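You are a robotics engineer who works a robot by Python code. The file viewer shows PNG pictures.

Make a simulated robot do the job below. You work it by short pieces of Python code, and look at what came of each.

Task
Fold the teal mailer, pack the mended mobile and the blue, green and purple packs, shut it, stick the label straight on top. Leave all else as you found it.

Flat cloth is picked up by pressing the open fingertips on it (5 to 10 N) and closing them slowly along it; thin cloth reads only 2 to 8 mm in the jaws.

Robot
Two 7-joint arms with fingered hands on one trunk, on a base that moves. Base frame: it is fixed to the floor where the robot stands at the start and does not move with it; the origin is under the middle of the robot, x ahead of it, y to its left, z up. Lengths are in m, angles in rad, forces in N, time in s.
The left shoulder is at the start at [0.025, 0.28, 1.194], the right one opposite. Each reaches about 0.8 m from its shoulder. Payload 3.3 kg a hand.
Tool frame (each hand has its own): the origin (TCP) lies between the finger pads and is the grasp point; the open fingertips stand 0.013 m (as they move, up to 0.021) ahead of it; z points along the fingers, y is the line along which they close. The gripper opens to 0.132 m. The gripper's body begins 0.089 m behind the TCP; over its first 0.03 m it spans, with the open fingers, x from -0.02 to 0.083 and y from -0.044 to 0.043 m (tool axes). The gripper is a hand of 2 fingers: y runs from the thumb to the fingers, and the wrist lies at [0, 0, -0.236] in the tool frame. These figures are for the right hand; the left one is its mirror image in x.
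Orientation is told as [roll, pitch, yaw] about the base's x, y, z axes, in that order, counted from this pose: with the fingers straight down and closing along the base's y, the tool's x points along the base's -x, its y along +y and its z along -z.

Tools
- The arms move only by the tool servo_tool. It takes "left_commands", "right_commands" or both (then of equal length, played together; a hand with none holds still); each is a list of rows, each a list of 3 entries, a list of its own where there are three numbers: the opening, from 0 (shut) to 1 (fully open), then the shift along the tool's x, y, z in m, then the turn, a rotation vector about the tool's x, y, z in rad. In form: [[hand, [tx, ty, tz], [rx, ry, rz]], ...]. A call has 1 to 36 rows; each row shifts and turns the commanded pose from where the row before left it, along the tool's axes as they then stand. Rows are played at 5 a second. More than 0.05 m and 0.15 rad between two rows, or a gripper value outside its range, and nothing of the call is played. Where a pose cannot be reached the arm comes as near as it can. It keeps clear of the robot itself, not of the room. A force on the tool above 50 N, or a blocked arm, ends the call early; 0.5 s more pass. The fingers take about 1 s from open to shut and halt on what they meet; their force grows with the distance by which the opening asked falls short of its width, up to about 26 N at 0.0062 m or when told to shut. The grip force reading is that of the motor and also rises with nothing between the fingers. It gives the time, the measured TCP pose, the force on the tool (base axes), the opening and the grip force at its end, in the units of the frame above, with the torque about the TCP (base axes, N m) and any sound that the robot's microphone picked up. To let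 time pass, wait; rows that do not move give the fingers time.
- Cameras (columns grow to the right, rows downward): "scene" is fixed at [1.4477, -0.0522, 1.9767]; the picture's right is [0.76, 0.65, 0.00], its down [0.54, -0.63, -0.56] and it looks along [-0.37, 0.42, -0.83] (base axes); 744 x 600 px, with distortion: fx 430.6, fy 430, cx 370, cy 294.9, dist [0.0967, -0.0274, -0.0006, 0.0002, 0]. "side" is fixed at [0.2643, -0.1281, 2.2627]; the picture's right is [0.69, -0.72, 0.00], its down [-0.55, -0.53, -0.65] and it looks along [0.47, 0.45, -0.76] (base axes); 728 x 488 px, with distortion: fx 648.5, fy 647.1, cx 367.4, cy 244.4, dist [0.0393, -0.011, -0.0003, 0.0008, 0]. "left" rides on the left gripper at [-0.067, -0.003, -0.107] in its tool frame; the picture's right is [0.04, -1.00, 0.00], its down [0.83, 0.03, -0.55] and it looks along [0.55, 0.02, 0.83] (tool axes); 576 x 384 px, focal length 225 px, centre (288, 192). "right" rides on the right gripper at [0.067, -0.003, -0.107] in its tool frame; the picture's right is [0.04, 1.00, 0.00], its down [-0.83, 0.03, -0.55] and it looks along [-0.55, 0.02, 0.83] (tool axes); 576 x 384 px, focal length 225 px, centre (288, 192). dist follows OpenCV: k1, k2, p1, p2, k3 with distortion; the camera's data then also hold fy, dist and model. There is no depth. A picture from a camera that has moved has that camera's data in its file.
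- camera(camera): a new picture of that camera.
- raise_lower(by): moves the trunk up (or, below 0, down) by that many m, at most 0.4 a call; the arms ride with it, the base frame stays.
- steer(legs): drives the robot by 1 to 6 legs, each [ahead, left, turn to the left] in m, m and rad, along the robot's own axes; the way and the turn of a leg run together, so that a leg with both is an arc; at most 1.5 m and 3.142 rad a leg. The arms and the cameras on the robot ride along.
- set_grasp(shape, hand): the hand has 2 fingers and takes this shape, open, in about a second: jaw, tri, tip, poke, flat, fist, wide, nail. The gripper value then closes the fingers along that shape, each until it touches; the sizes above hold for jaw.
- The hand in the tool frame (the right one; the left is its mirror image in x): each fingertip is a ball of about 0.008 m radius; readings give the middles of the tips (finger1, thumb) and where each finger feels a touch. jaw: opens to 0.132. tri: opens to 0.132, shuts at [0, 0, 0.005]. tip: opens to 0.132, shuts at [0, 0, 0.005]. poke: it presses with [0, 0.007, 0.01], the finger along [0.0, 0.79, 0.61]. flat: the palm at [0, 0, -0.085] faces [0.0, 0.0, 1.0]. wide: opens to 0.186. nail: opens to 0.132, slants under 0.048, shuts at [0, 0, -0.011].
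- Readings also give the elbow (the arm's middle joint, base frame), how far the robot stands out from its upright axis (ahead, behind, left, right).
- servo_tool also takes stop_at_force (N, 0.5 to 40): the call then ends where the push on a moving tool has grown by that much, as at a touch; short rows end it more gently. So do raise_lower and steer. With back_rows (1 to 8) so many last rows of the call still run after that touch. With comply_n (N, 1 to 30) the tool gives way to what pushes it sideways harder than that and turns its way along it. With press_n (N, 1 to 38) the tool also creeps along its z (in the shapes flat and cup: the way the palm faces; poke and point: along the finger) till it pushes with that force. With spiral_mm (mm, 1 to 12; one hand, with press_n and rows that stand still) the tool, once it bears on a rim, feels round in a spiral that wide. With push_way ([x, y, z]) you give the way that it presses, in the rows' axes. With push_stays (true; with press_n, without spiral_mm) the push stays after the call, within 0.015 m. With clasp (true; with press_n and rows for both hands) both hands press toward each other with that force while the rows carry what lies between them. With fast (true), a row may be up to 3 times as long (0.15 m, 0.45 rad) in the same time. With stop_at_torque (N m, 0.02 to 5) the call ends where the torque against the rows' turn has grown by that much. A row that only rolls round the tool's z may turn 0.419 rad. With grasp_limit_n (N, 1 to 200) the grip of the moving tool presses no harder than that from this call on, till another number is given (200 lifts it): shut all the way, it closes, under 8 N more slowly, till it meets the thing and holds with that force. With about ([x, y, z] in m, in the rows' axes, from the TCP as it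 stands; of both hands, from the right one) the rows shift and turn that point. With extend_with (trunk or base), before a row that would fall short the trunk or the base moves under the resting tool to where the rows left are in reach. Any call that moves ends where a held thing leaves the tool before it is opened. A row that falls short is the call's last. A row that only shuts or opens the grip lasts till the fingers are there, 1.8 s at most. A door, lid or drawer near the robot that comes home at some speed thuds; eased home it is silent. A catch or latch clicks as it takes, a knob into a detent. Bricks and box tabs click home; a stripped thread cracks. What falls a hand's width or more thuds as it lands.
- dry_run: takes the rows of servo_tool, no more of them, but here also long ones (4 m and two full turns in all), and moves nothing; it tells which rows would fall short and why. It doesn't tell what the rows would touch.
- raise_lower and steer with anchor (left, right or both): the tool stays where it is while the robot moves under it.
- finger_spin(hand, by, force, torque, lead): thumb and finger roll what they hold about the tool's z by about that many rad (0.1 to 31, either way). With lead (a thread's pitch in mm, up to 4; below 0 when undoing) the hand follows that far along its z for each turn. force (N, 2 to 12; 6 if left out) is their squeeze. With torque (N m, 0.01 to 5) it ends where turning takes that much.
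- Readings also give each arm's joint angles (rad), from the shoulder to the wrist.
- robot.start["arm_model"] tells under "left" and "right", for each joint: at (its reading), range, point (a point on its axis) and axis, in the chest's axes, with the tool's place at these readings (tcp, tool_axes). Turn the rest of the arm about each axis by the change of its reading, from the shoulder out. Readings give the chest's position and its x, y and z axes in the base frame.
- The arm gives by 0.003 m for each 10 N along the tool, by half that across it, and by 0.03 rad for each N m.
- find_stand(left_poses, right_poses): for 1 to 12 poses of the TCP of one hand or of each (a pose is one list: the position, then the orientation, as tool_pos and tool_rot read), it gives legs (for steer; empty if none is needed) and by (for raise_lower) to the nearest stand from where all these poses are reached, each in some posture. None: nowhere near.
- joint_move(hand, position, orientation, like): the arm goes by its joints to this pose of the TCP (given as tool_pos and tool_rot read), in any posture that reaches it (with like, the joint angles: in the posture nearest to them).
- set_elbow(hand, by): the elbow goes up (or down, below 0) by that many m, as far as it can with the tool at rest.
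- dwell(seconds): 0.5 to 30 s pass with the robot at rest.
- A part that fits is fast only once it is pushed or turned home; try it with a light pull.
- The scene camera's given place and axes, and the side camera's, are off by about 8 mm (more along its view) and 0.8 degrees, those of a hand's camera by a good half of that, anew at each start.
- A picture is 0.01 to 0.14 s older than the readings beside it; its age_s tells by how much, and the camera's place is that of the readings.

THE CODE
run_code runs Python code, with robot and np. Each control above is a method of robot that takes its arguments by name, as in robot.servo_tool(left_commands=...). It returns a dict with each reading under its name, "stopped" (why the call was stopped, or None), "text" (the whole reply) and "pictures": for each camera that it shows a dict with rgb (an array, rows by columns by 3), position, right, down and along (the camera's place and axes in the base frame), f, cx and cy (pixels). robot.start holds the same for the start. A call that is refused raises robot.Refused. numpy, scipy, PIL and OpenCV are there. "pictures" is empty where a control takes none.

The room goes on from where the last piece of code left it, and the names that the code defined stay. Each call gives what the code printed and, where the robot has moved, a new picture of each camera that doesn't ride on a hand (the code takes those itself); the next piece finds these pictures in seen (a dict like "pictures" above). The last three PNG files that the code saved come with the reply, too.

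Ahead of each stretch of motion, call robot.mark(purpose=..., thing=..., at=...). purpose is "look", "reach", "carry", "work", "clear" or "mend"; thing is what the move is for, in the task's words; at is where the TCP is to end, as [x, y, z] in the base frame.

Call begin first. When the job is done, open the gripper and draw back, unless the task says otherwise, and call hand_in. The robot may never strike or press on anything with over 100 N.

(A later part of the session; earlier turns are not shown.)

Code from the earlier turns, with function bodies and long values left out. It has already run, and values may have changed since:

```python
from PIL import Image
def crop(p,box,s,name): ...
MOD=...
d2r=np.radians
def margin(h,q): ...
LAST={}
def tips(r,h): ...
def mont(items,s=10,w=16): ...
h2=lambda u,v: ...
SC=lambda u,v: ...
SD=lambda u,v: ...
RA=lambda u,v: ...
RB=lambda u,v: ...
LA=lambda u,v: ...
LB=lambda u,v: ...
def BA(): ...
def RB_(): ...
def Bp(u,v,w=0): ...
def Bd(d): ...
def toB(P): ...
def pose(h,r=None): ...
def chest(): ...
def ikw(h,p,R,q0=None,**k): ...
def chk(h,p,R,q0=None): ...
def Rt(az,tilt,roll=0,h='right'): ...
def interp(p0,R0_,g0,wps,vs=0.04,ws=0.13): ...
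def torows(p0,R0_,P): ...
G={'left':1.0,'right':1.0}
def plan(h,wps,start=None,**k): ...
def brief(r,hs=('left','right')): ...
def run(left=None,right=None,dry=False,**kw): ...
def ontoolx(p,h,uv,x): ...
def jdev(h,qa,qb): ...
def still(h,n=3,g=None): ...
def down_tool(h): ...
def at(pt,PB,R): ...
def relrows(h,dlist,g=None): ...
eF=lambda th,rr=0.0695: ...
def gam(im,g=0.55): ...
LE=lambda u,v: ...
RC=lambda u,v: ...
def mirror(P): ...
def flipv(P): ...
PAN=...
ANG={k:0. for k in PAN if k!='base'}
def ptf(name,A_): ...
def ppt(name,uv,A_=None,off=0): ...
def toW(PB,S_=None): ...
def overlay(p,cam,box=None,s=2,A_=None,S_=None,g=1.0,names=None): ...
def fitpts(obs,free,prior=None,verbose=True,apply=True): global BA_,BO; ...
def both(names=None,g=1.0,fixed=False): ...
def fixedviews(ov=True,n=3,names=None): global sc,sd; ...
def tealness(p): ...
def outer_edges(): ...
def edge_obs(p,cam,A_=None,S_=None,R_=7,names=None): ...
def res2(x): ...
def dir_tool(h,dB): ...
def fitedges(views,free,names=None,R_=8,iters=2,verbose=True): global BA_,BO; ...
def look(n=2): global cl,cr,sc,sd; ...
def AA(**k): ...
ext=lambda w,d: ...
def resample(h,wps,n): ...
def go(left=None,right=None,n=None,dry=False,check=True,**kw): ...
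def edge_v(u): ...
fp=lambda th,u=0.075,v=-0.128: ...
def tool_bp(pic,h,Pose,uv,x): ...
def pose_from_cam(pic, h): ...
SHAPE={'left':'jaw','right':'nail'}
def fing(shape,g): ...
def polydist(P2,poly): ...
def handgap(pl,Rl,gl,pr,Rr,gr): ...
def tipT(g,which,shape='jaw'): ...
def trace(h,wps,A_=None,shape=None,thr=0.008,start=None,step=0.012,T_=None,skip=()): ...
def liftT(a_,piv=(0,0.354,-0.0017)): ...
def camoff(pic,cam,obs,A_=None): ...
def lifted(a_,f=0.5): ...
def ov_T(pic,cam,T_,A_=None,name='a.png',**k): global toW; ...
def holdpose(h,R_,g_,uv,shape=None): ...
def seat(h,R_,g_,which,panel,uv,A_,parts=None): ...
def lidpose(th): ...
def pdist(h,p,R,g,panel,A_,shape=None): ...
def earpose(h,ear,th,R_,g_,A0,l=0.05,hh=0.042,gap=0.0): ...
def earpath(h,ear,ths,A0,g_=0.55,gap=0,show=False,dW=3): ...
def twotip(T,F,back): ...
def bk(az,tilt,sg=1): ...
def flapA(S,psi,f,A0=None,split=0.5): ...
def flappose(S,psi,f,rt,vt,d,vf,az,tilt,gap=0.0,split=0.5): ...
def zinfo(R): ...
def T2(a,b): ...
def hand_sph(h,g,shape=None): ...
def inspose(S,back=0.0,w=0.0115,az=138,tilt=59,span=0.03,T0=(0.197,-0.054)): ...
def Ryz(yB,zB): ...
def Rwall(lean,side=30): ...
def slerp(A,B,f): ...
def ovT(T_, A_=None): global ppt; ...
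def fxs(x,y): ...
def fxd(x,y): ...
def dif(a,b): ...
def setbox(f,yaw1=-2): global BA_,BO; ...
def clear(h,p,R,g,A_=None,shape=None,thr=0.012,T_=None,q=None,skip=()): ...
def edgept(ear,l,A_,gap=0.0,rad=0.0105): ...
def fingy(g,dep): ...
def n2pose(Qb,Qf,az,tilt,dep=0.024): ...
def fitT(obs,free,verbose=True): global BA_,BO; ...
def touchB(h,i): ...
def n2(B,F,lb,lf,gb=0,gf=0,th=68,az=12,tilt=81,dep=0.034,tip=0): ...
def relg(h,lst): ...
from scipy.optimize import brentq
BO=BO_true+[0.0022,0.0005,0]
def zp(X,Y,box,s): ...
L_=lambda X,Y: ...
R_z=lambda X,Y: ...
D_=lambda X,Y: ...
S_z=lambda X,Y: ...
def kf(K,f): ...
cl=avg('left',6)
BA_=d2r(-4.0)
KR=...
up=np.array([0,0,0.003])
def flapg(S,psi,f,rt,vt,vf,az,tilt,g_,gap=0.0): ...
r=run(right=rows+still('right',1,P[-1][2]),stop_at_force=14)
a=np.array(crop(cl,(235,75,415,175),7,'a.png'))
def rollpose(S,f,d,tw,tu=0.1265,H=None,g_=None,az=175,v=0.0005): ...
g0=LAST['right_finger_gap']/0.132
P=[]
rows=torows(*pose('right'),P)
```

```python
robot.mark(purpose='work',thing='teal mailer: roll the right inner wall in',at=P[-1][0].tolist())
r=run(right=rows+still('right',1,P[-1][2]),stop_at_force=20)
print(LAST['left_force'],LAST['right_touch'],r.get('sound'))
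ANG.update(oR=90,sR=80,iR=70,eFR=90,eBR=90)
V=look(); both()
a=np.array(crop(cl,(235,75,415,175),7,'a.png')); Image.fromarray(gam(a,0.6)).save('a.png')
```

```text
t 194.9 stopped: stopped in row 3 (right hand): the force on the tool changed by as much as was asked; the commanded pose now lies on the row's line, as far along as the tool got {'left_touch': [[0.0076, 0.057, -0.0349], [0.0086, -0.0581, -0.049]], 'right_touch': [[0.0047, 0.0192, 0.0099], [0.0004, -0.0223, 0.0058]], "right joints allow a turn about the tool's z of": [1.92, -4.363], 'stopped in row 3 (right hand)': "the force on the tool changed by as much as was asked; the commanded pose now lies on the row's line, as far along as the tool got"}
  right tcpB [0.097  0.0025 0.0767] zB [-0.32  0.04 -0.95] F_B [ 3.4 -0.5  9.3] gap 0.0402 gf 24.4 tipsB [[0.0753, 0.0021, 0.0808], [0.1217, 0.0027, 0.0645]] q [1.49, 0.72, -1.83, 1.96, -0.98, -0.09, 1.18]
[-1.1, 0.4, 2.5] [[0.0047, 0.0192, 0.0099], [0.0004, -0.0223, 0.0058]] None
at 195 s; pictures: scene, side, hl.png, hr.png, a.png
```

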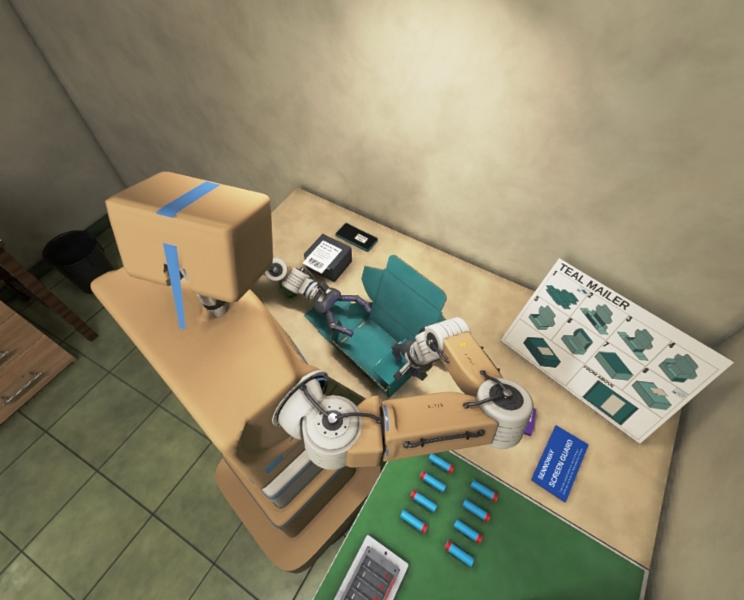

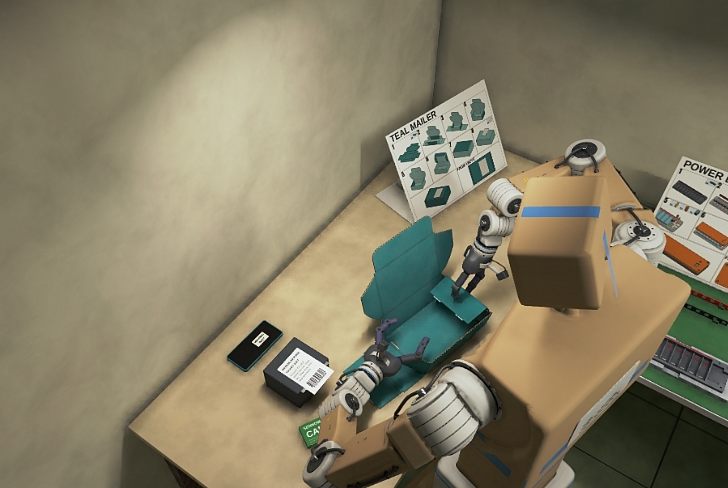

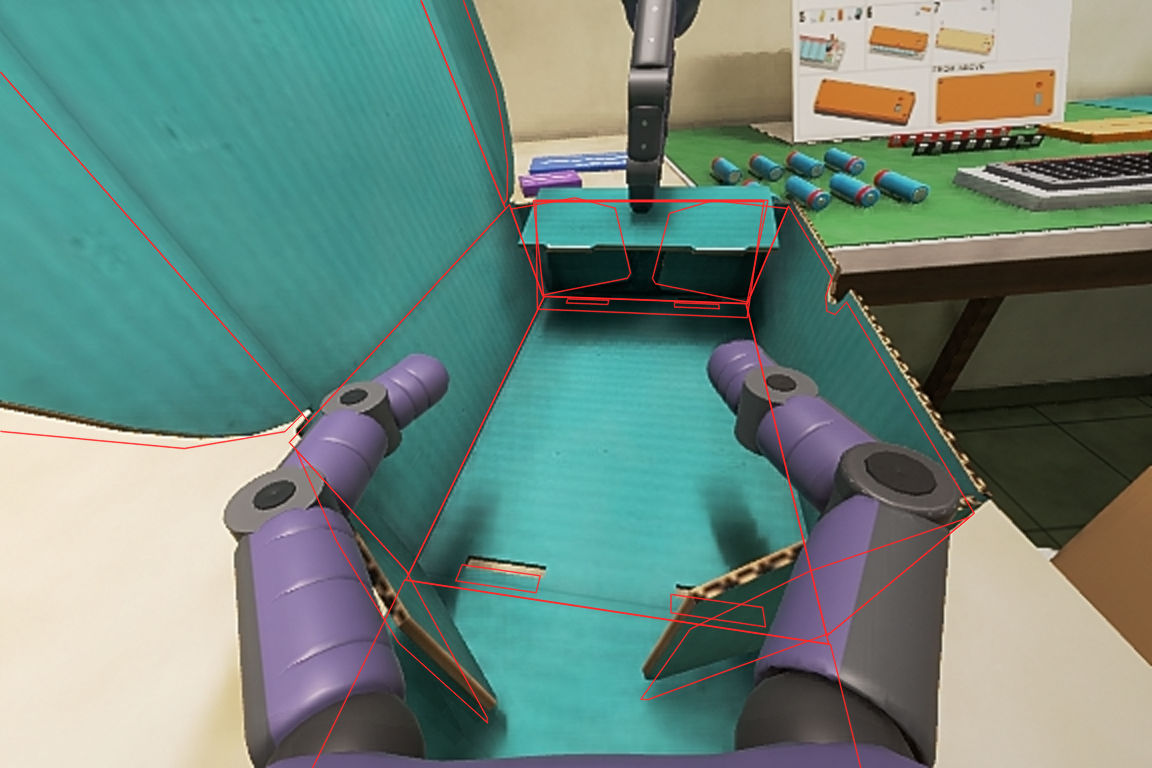

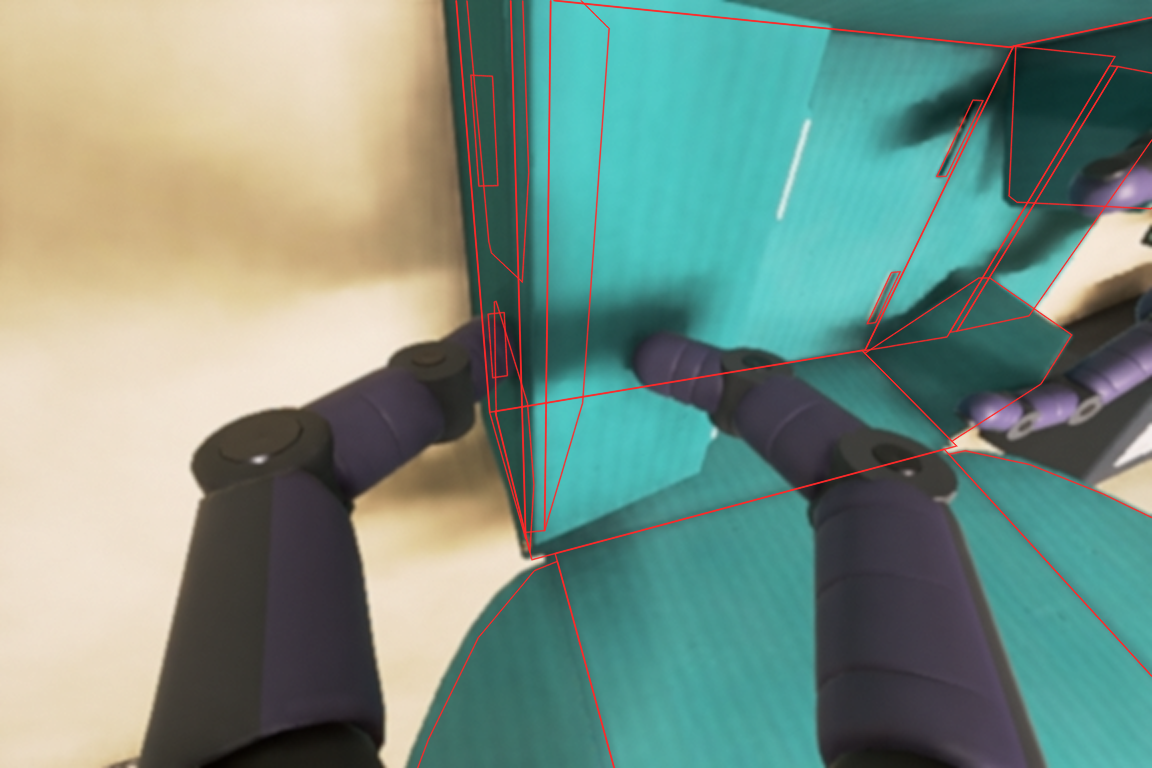

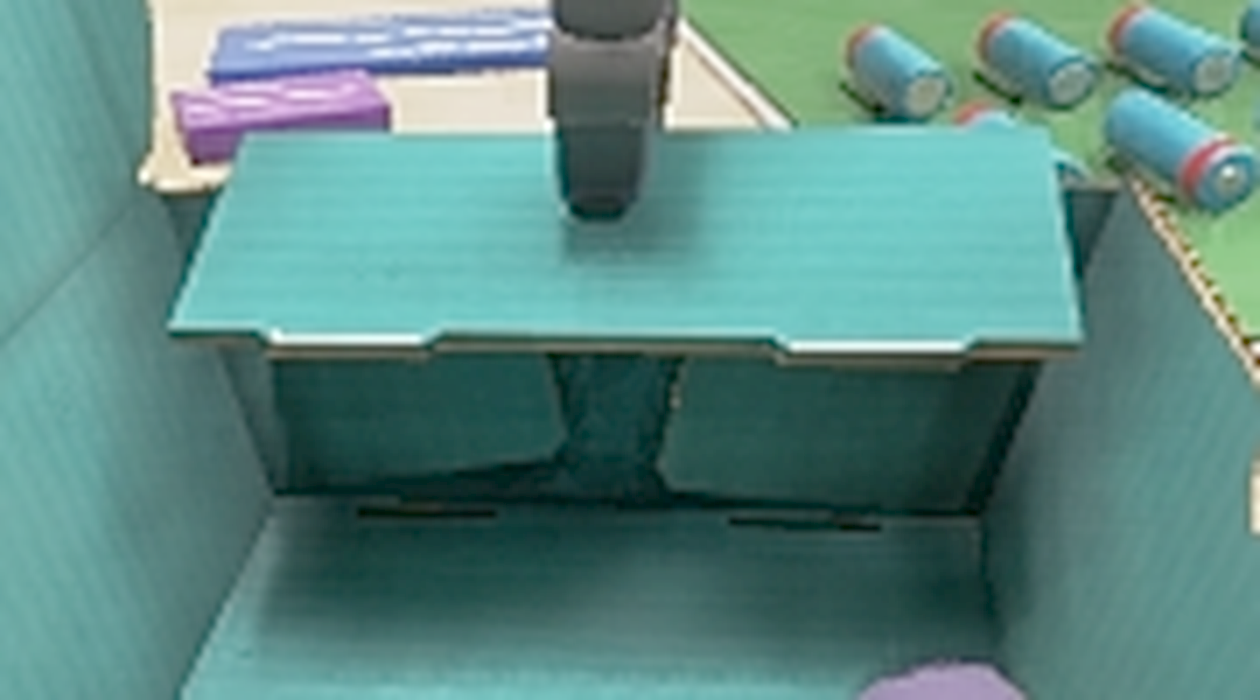

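```python
ANG.update(oR=91,sR=40,iR=58,eFR=97,eBR=97,B=76,F=80)
for e in('eBR','eFR'): print(e,ppt(e,PAN[e][2]).round(4).tolist())
print(LAST['right_torque'],LAST['right_fingertips'],LAST['left_fingertips'],np.round(LAST['left_joint angles'],2),MOD['left']['rng'].round(2).tolist())
pl,Rl=pose('left'); print(toB(pl),zinfo(Rl),(RB_().T@Rl).round(2))
for rl in (90,-90): print(rl,(RB_().T@Rt(10,85,rl)).round(2))
```

```text
eBR [[0.112, 0.0746, 0.0024], [0.104, 0.011, 0.0183], [0.1036, 0.009, 0.0224], [0.1036, 0.0201, 0.067], [0.1065, 0.0463, 0.0734], [0.112, 0.0905, 0.066]]
eFR [[0.112, -0.0744, 0.0025], [0.104, -0.0099, 0.0138], [0.1036, -0.0076, 0.0178], [0.1036, -0.0156, 0.0631], [0.1065, -0.0412, 0.0713], [0.112, -0.0858, 0.067]]
[-0.04, 0.34, -0.08] [[0.0004, 0.0219, 0.0031], [0.0, -0.0273, 0.0035]] [[-0.0005, 0.0476, 0.0057], [0.0005, -0.0476, 0.0046]] [ 0.48  0.58 -1.19  1.45 -0.25  0.53  2.08] [[-1.15, 2.97], [-0.4, 2.57], [-2.57, 2.57], [0.03, 2.51], [-1.47, 1.47], [-2.01, 2.01], [-3.0, 3.0]]
[-0.0897  0.0102  0.0773] az 10 tilt 85 [[-0.08 -0.18  0.98]
 [-0.01  0.98  0.18]
 [-1.    0.01 -0.08]]
90 [[ 0.09  0.17  0.98]
 [ 0.02 -0.98  0.17]
 [ 1.    0.   -0.09]]
-90 [[-0.09 -0.17  0.98]
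 [-0.02  0.98  0.17]
 [-1.    0.   -0.09]]
at 195 s; pictures: none, as the robot has not moved
```

```python
_fing0=fing
def fing(shape,g):
    if shape!='wide': return _fing0(shape,g)
    t=0.0085+0.093*g
    if t<=0.0745: return _fing0('jaw',(t-0.0085)/0.066)
    a=(t-0.0745)/0.027; J=_fing0('jaw',1.0); Wd=np.array([(0.1015,-0.013),(0.088,-0.031),(0.067,-0.054),(0.033,-0.092)]); F_=J+(Wd-J)*a; F_[0,1]=0.005-0.018*a**1.5
    return F_
ANG.update(eBL=58,eFL=66)
for az,tilt in ((0,65),(0,70),(0,75),(3,70),(3,75),(0,80)):
    R=Rt(az,tilt,-90); p=Bp(-0.094,0.002,0.042); q,e=ikw('left',p,R,np.array(LAST['left_joint angles']))
    print(az,tilt,np.round(q,2),'m %.2f e %.4f'%(margin('left',q),e),clear('left',p,R,1.0,shape='wide',q=q,thr=0.012), clear('left',p+Bd((-0.05,0,0.04)),R,1.0,shape='wide',q=q,thr=0.012))
```

```text
0 65 [ 0.74  0.57 -1.34  1.45 -0.54  0.33  2.13] m 0.87 e 0.0000 {'ttip-F': 6, 't0-F': -2, 't1-F': -1, 'ftip-B': 6, 'f0-B': -2, 'f1-B': -1, 'f0-lid': 11, 'ttip-eFL': 8, 't0-eFL': -2, 't1-eFL': -2, 't2-eFL': 7, 'ftip-eBL': 8, 'f0-eBL': -2, 'f1-eBL': -2, 'f2-eBL': 2, 'f0-wL': 11, 'f1-wL': 10, 'wrist-label': 23} {'ftip-wL': 11, 'f0-wL': 12}
0 70 [ 0.71  0.56 -1.33  1.38 -0.49  0.45  2.09] m 0.92 e 0.0000 {'ttip-F': 6, 't0-F': -1, 't1-F': 0, 'ftip-B': 7, 'f0-B': -1, 'f1-B': 0, 'ttip-eFL': 8, 't0-eFL': -1, 't1-eFL': 0, 't2-eFL': 9, 'ftip-eBL': 8, 'f0-eBL': -1, 'f1-eBL': -1, 'f2-eBL': 4, 'wrist-printer': 3, 'wrist-label': 7} {'ftip-wL': 12}
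0 75 [ 0.68  0.53 -1.33  1.29 -0.46  0.58  2.05] m 0.93 e 0.0000 {'ttip-F': 7, 't0-F': -1, 't1-F': 1, 'ftip-B': 7, 'f0-B': 0, 'f1-B': 1, 'ttip-eFL': 8, 't0-eFL': -1, 't1-eFL': 0, 't2-eFL': 10, 'ftip-eBL': 8, 'f0-eBL': 0, 'f1-eBL': 0, 'f2-eBL': 6, 'wrist-printer': -11, 'wrist-label': -7} {'wrist-label': 17}
3 70 [ 0.66  0.58 -1.29  1.43 -0.46  0.38  2.1 ] m 0.90 e 0.0000 {'ttip-F': 7, 't0-F': -2, 't1-F': -4, 'ftip-B': 6, 'f0-B': 2, 'f1-B': 5, 'ttip-eFL': 11, 't0-eFL': -2, 't1-eFL': -4, 't2-eFL': 7, 'ftip-eBL': 6, 'f0-eBL': 1, 'f1-eBL': 2, 'f2-eBL': 6, 'wrist-printer': 11, 'wrist-label': 15} {}
3 75 [ 0.63  0.55 -1.29  1.35 -0.42  0.51  2.06] m 0.94 e 0.0000 {'ttip-F': 7, 't0-F': -2, 't1-F': -3, 'ftip-B': 6, 'f0-B': 2, 'f1-B': 6, 'ttip-eFL': 11, 't0-eFL': -1, 't1-eFL': -3, 't2-eFL': 8, 'ftip-eBL': 7, 'f0-eBL': 2, 'f1-eBL': 3, 'f2-eBL': 7, 'wrist-printer': -1, 'wrist-label': 4} {'wrist-label': 22}
0 80 [ 0.66  0.5  -1.34  1.19 -0.42  0.71  2.01] m 0.90 e 0.0000 {'ttip-F': 7, 't0-F': 0, 't1-F': 2, 'ftip-B': 7, 'f0-B': 0, 'f1-B': 2, 'ttip-eFL': 8, 't0-eFL': 0, 't1-eFL': 1, 't2-eFL': 12, 'ftip-eBL': 9, 'f0-eBL': 0, 'f1-eBL': 1, 'f2-eBL': 7, 'wrist-printer': -19, 'wrist-label': -15} {'wrist-printer': -5, 'wrist-label': -1}
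at 195 s; pictures: none, as the robot has not moved
```

```python
W1=[(Bp(-0.102,0.009,0.093),Rt(8,79,-90),0.61),(Bp(-0.135,0.005,0.094),Rt(3,70,-90),0.61),(Bp(-0.158,0.002,0.084),Rt(0,66,-90),0.8)]
trace('left',W1,thr=0.012)
p,R,_=W1[-1]
for g_ in (0.6,0.8,0.9,1.0): print(g_,clear('left',p,R,g_,shape='wide',thr=0.02))
W2=[(Bp(-0.128,0.002,0.050),Rt(0,63,-90),1.0),(Bp(-0.099,0.002,0.038),Rt(0,63,-90),1.0)]
trace('left',W2,shape='wide',start=(p,R,1.0),thr=0.012)
print(go(left=W1,dry=True))
```

```text
left n 8 margin 0.80 err 0.0 {'t1-eFL': (9, 0), 't2-eFL': (9, 0), 'f1-eBL': (7, 0), 'ftip-eBL': (8, 5), 'ttip-eFL': (9, 5)}
0.6 {'ftip-eBL': 14, 'f0-eBL': 20}
0.8 {'ftip-wL': 12, 'f0-wL': 17}
0.9 {'ftip-wL': 14, 'f0-wL': 18}
1.0 {'ftip-wL': 20}
left n 7 margin 0.83 err 0.0 {'ttip-F': (7, 6), 't0-F': (2, 6), 'ftip-B': (7, 6), 'f0-B': (2, 6), 'ttip-eFL': (7, 6), 't0-eFL': (1, 6), 't1-eFL': (3, 6), 'ftip-eBL': (8, 5), 'f0-eBL': (2, 6), 'f1-eBL': (2, 6), 't1-F': (4, 6), 'f1-B': (4, 6), 't2-eFL': (11, 6), 'f2-eBL': (6, 6)}
DRY 5 every row is in reach
left fingertips at the last pose, as now bent (base frame): [[0.934, 0.465, 0.903], [0.927, 0.37, 0.903]]
True
at 195 s; pictures: scene, side
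```

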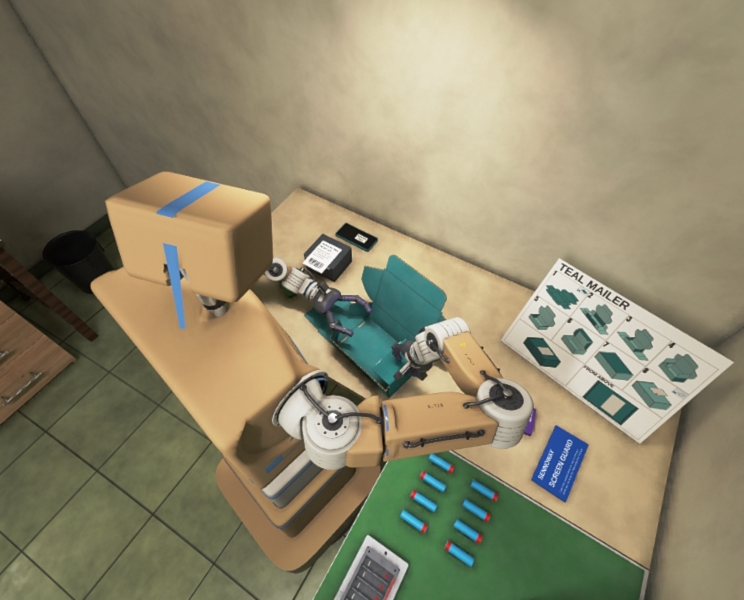

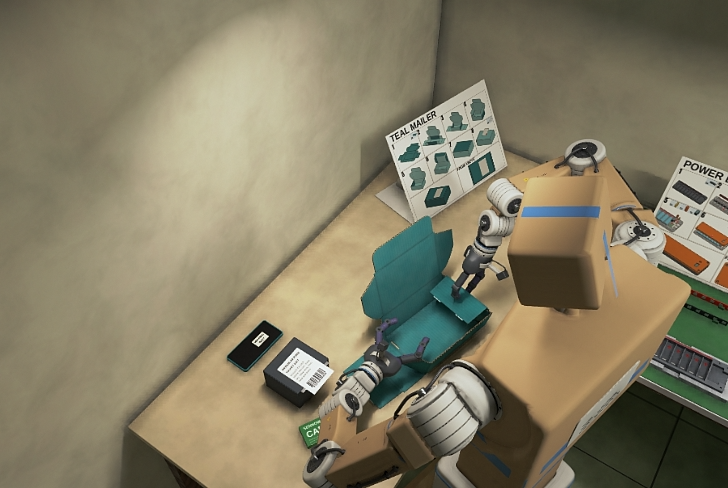

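```python
W1=[(Bp(-0.102,0.009,0.096),Rt(8,79,-90),0.61),(Bp(-0.135,0.005,0.097),Rt(3,70,-90),0.61),(Bp(-0.160,0.002,0.084),Rt(0,66,-90),0.8)]
robot.mark(purpose='reach',thing='teal mailer: front and back walls, to square them',at=Bp(-0.099,0.002,0.038).tolist())
r=go(left=W1,n=6,check=False)
r=robot.set_grasp(shape='wide',hand='left'); brief(r); SHAPE['left']='wide'; G['left']=1.0
print(r['left_fingertips'],r['right_fingertips'],r['right_touch'])
V=look(); both(); fixedviews(True)
```

```text
t 196.7 stopped: None {'right_touch': [[0.0055, 0.0174, 0.0103], [0.0002, -0.0192, 0.0066]], "left joints allow a turn about the tool's z of": [5.585, -1.047]}
  left tcpB [-0.1617  0.0017  0.0833] zB [ 0.91 -0.   -0.41] F_B [-0.3  0.4 -0.5] gap 0.1035 gf 0.0 tipsB [[-0.1563, 0.0621, 0.0812], [-0.1579, -0.0592, 0.0806]] q [0.74, 0.79, -1.24, 1.63, -0.61, 0.4, 2.17]
t 197.6 stopped: None {'right_touch': [[0.0043, 0.017, 0.01], [0.0007, -0.0195, 0.0069]]}
  left tcpB [-0.1618  0.0021  0.0833] zB [ 0.91  0.   -0.41] F_B [-1.6 -0.   0.5] gap 0.1849 gf 0.0 tipsB [[-0.1728, 0.1038, 0.0884], [-0.1743, -0.0978, 0.089]] q [0.74, 0.79, -1.24, 1.63, -0.61, 0.4, 2.16]
  right tcpB [0.0971 0.0014 0.08  ] zB [-0.32  0.04 -0.95] F_B [ 5.2 -0.6 15.2] gap 0.0347 gf 0.6 tipsB [[0.0788, 0.0013, 0.0852], [0.1194, 0.0019, 0.0661]] q [1.5, 0.72, -1.83, 1.96, -0.98, -0.09, 1.18]
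[[0.0, 0.1017, -0.0121], [-0.0003, -0.0999, -0.0138]] [[0.0, 0.019, 0.0009], [-0.0001, -0.0256, 0.006]] [[0.0043, 0.017, 0.01], [0.0007, -0.0195, 0.0069]]
at 198 s; pictures: scene, side, hl.png, hr.png, fx.png
```

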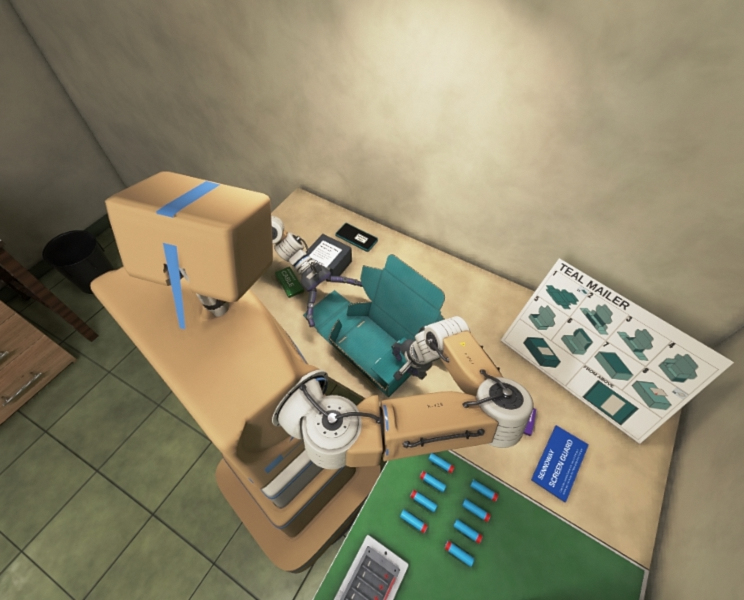

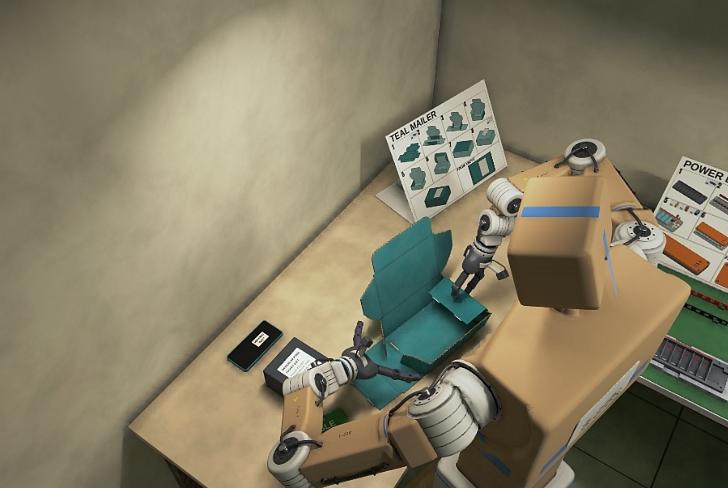

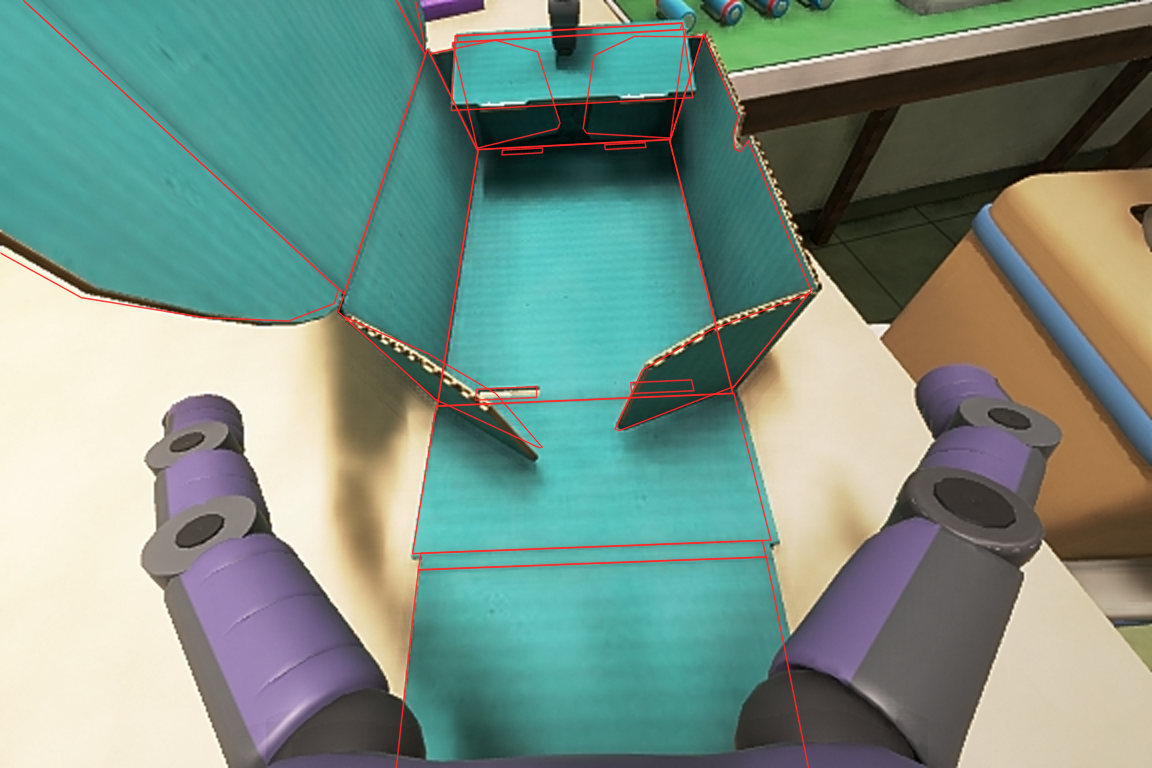

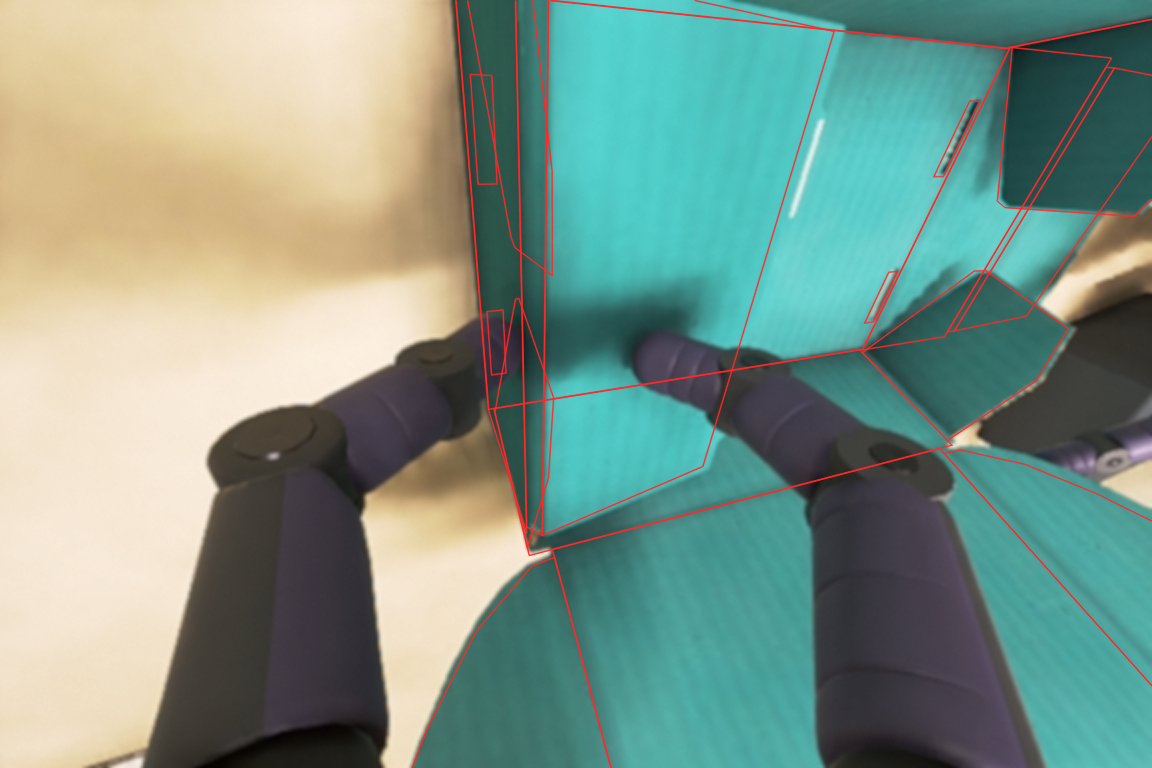

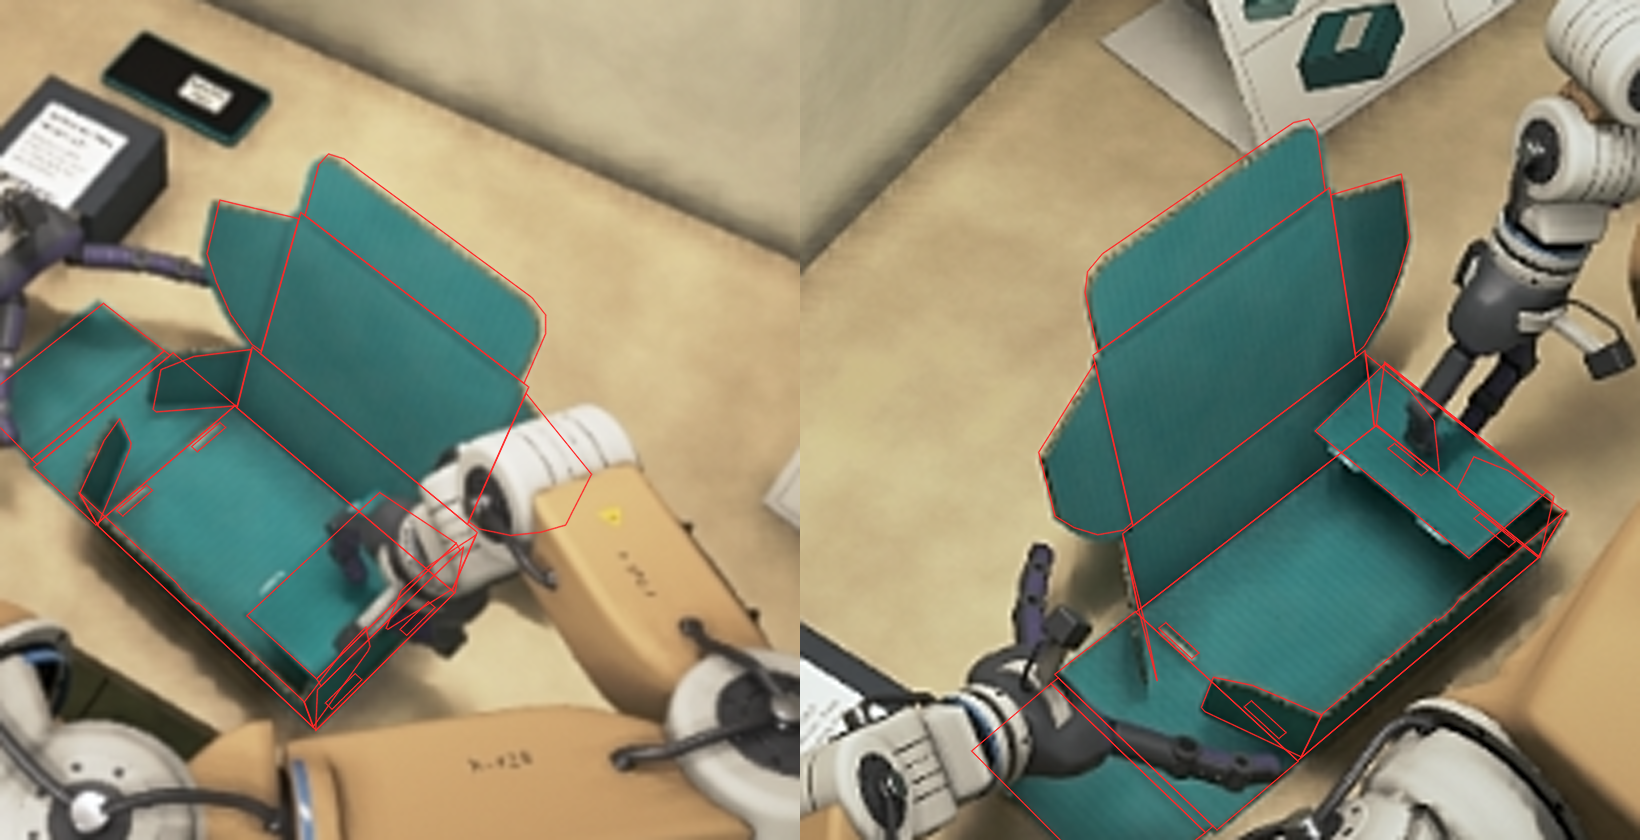

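```python
W2=[(Bp(-0.132,0.0,0.052),Rt(0,63,-90),1.0),(Bp(-0.101,-0.0005,0.040),Rt(0,63,-90),1.0)]
r=go(left=W2,n=5)
r=run(left=still('left',3,0.93))
print(LAST['left_touch'] if 'left_touch' in r else None,r['left_fingertips'])
V=look(); both()
```

```text
t 199.0 stopped: None {'right_touch': [[0.005, 0.0173, 0.0098], [0.0001, -0.0178, 0.0078]], "left joints allow a turn about the tool's z of": [5.76, -1.396]}
  left tcpB [-0.0982 -0.0017  0.0409] zB [ 0.89 -0.   -0.45] F_B [ 0.4 -0.4 -0.2] gap 0.1858 gf 0.0 tipsB [[-0.1103, 0.1005, 0.0467], [-0.1112, -0.1028, 0.0486]] q [0.72, 0.58, -1.29, 1.5, -0.59, 0.26, 2.13]
t 200.5 stopped: None {'left_mean force': [-2.13, 2.08, 1.13], 'left_touch': [[0.0004, 0.0736, -0.0157], [-0.0014, -0.0783, -0.0142]], 'right_mean force': [5.27, -0.55, 11.26], 'right_touch': [[0.0048, 0.0265, 0.0133], [0.0002, -0.0202, 0.0065]], "left joints allow a turn about the tool's z of": [5.76, -1.396]}
  left tcpB [-0.1009 -0.0009  0.0401] zB [ 0.89 -0.   -0.45] F_B [-3.4 -0.7  0.1] gap 0.1633 gf 4.0 tipsB [[-0.1017, 0.0816, 0.0401], [-0.1055, -0.0882, 0.0428]] q [0.72, 0.59, -1.29, 1.51, -0.59, 0.26, 2.13]
[[0.0004, 0.0736, -0.0157], [-0.0014, -0.0783, -0.0142]] [[0.0, 0.0825, -0.0009], [0.0001, -0.0873, -0.005]]
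at 201 s; pictures: scene, side, hl.png, hr.png
```

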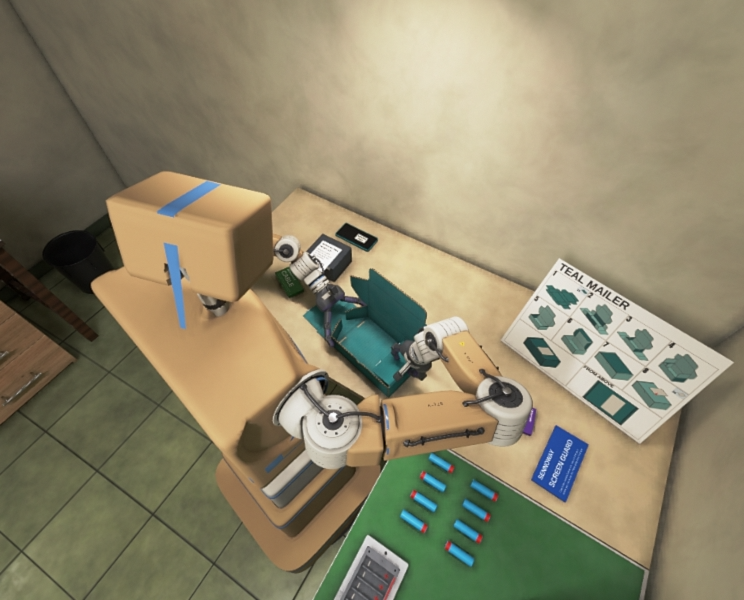

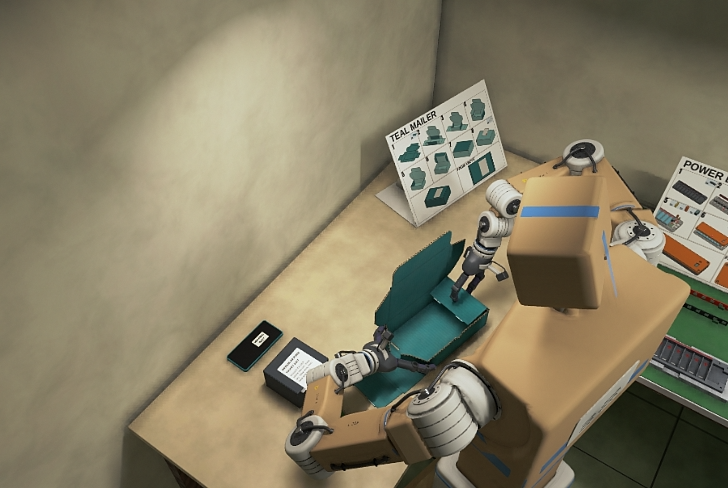

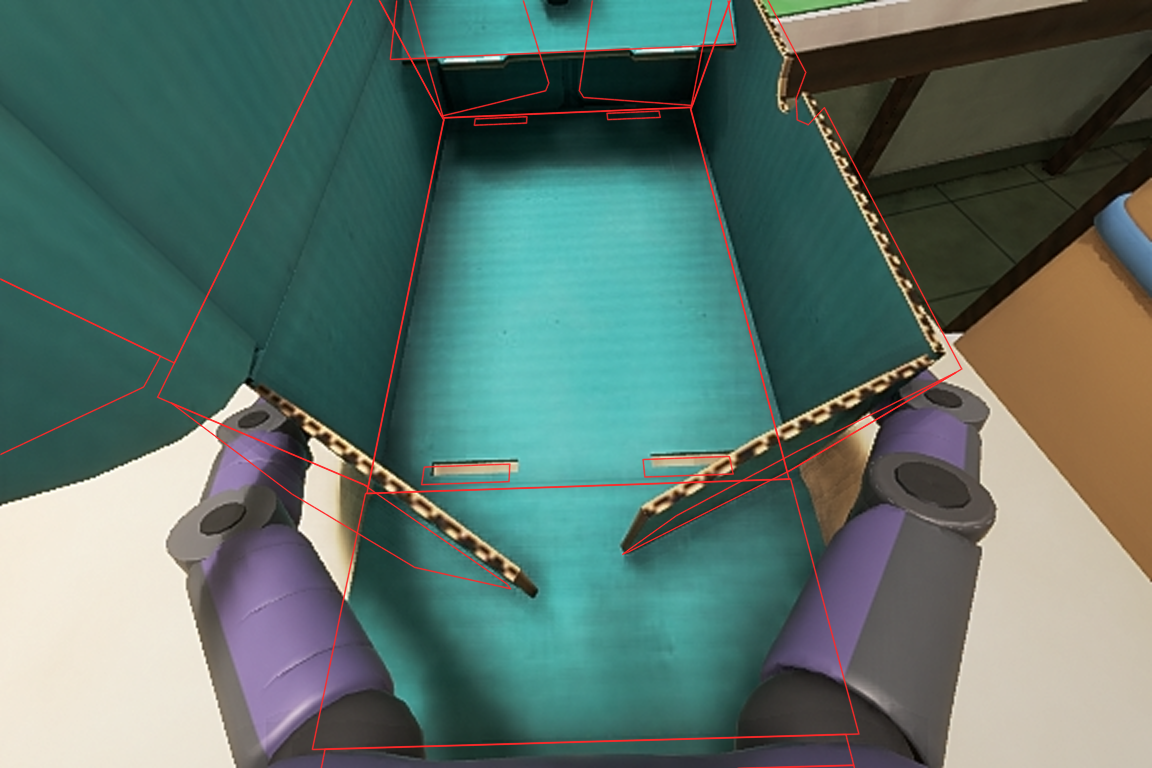

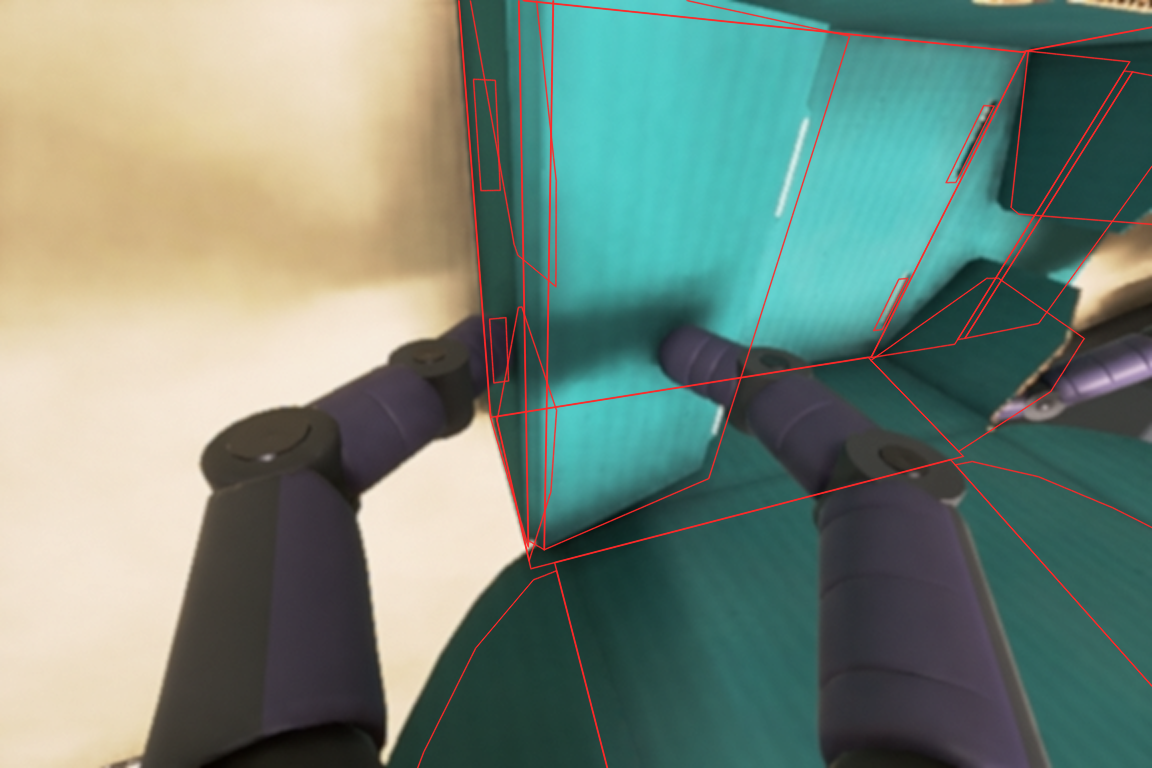

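```python
ANG.update(B=90,F=84,eBL=56,eFL=66,iR=62)
V=look(3)
fitedges(V[:2],['B','lid','tuck','wL','wR'],['lid','tuck','wL','wR'],iters=3)
obs=[(cl,'left','B',(-0.112,0.145),h2(256,352)),(cl,'left','F',(-0.112,-0.1435),h2(935,350)),(cl,'left','F',(-0.011,-0.1435),h2(805,95)),(cl,'left','base',(0.1145,0.074),h2(443,116)),(cl,'left','base',(0.1145,-0.074),h2(693,105)),
(cl,'left','eBL',(-0.181,0.126),h2(535,592)),(cl,'left','eFL',(-0.181,-0.126),h2(643,513)),(cl,'left','eFL',(-0.181,-0.08),h2(623,548)),(cl,'left','base',(-0.1145,0.074),h2(372,486))]
BOs=(BO.copy(),BA_)
T_,of=fitT(obs,['B','F','eBL','eFL','lx','ly','lz','yaw'])
both(); fixedviews(True)
print(LAST['right_force'],LAST['right_finger_gap'],toB(tips(LAST,'right')),toB(pose('right')[0]),LAST['right_grasp_force'])
```

```text
n [60, 83] rms 0.37 [1.0834 0.4056 0.821 ] -4.0 {'B': np.float64(95.5), 'lid': np.float64(-5.4), 'tuck': np.float64(2.1), 'wL': np.float64(10.7), 'wR': np.float64(-2.6)}
{'B': 94.6, 'F': 88.5, 'eBL': 53.7, 'eFL': 66.7, 'lx': -1.2, 'ly': 2.24, 'lz': -2.93, 'yaw': 0.44} res [13.4  1.3  1.8  2.4  2.6  6.2  0.6  0.7  1. ] [1.0834 0.4056 0.821 ] -3.56
[4.9, -0.2, 4.0] 0.0374 [[ 0.0718 -0.0002  0.0777]
 [ 0.122   0.0006  0.0615]] [ 0.098  -0.0001  0.0741] 0.6
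at 201 s; pictures: hl.png, hr.png, fx.png
```

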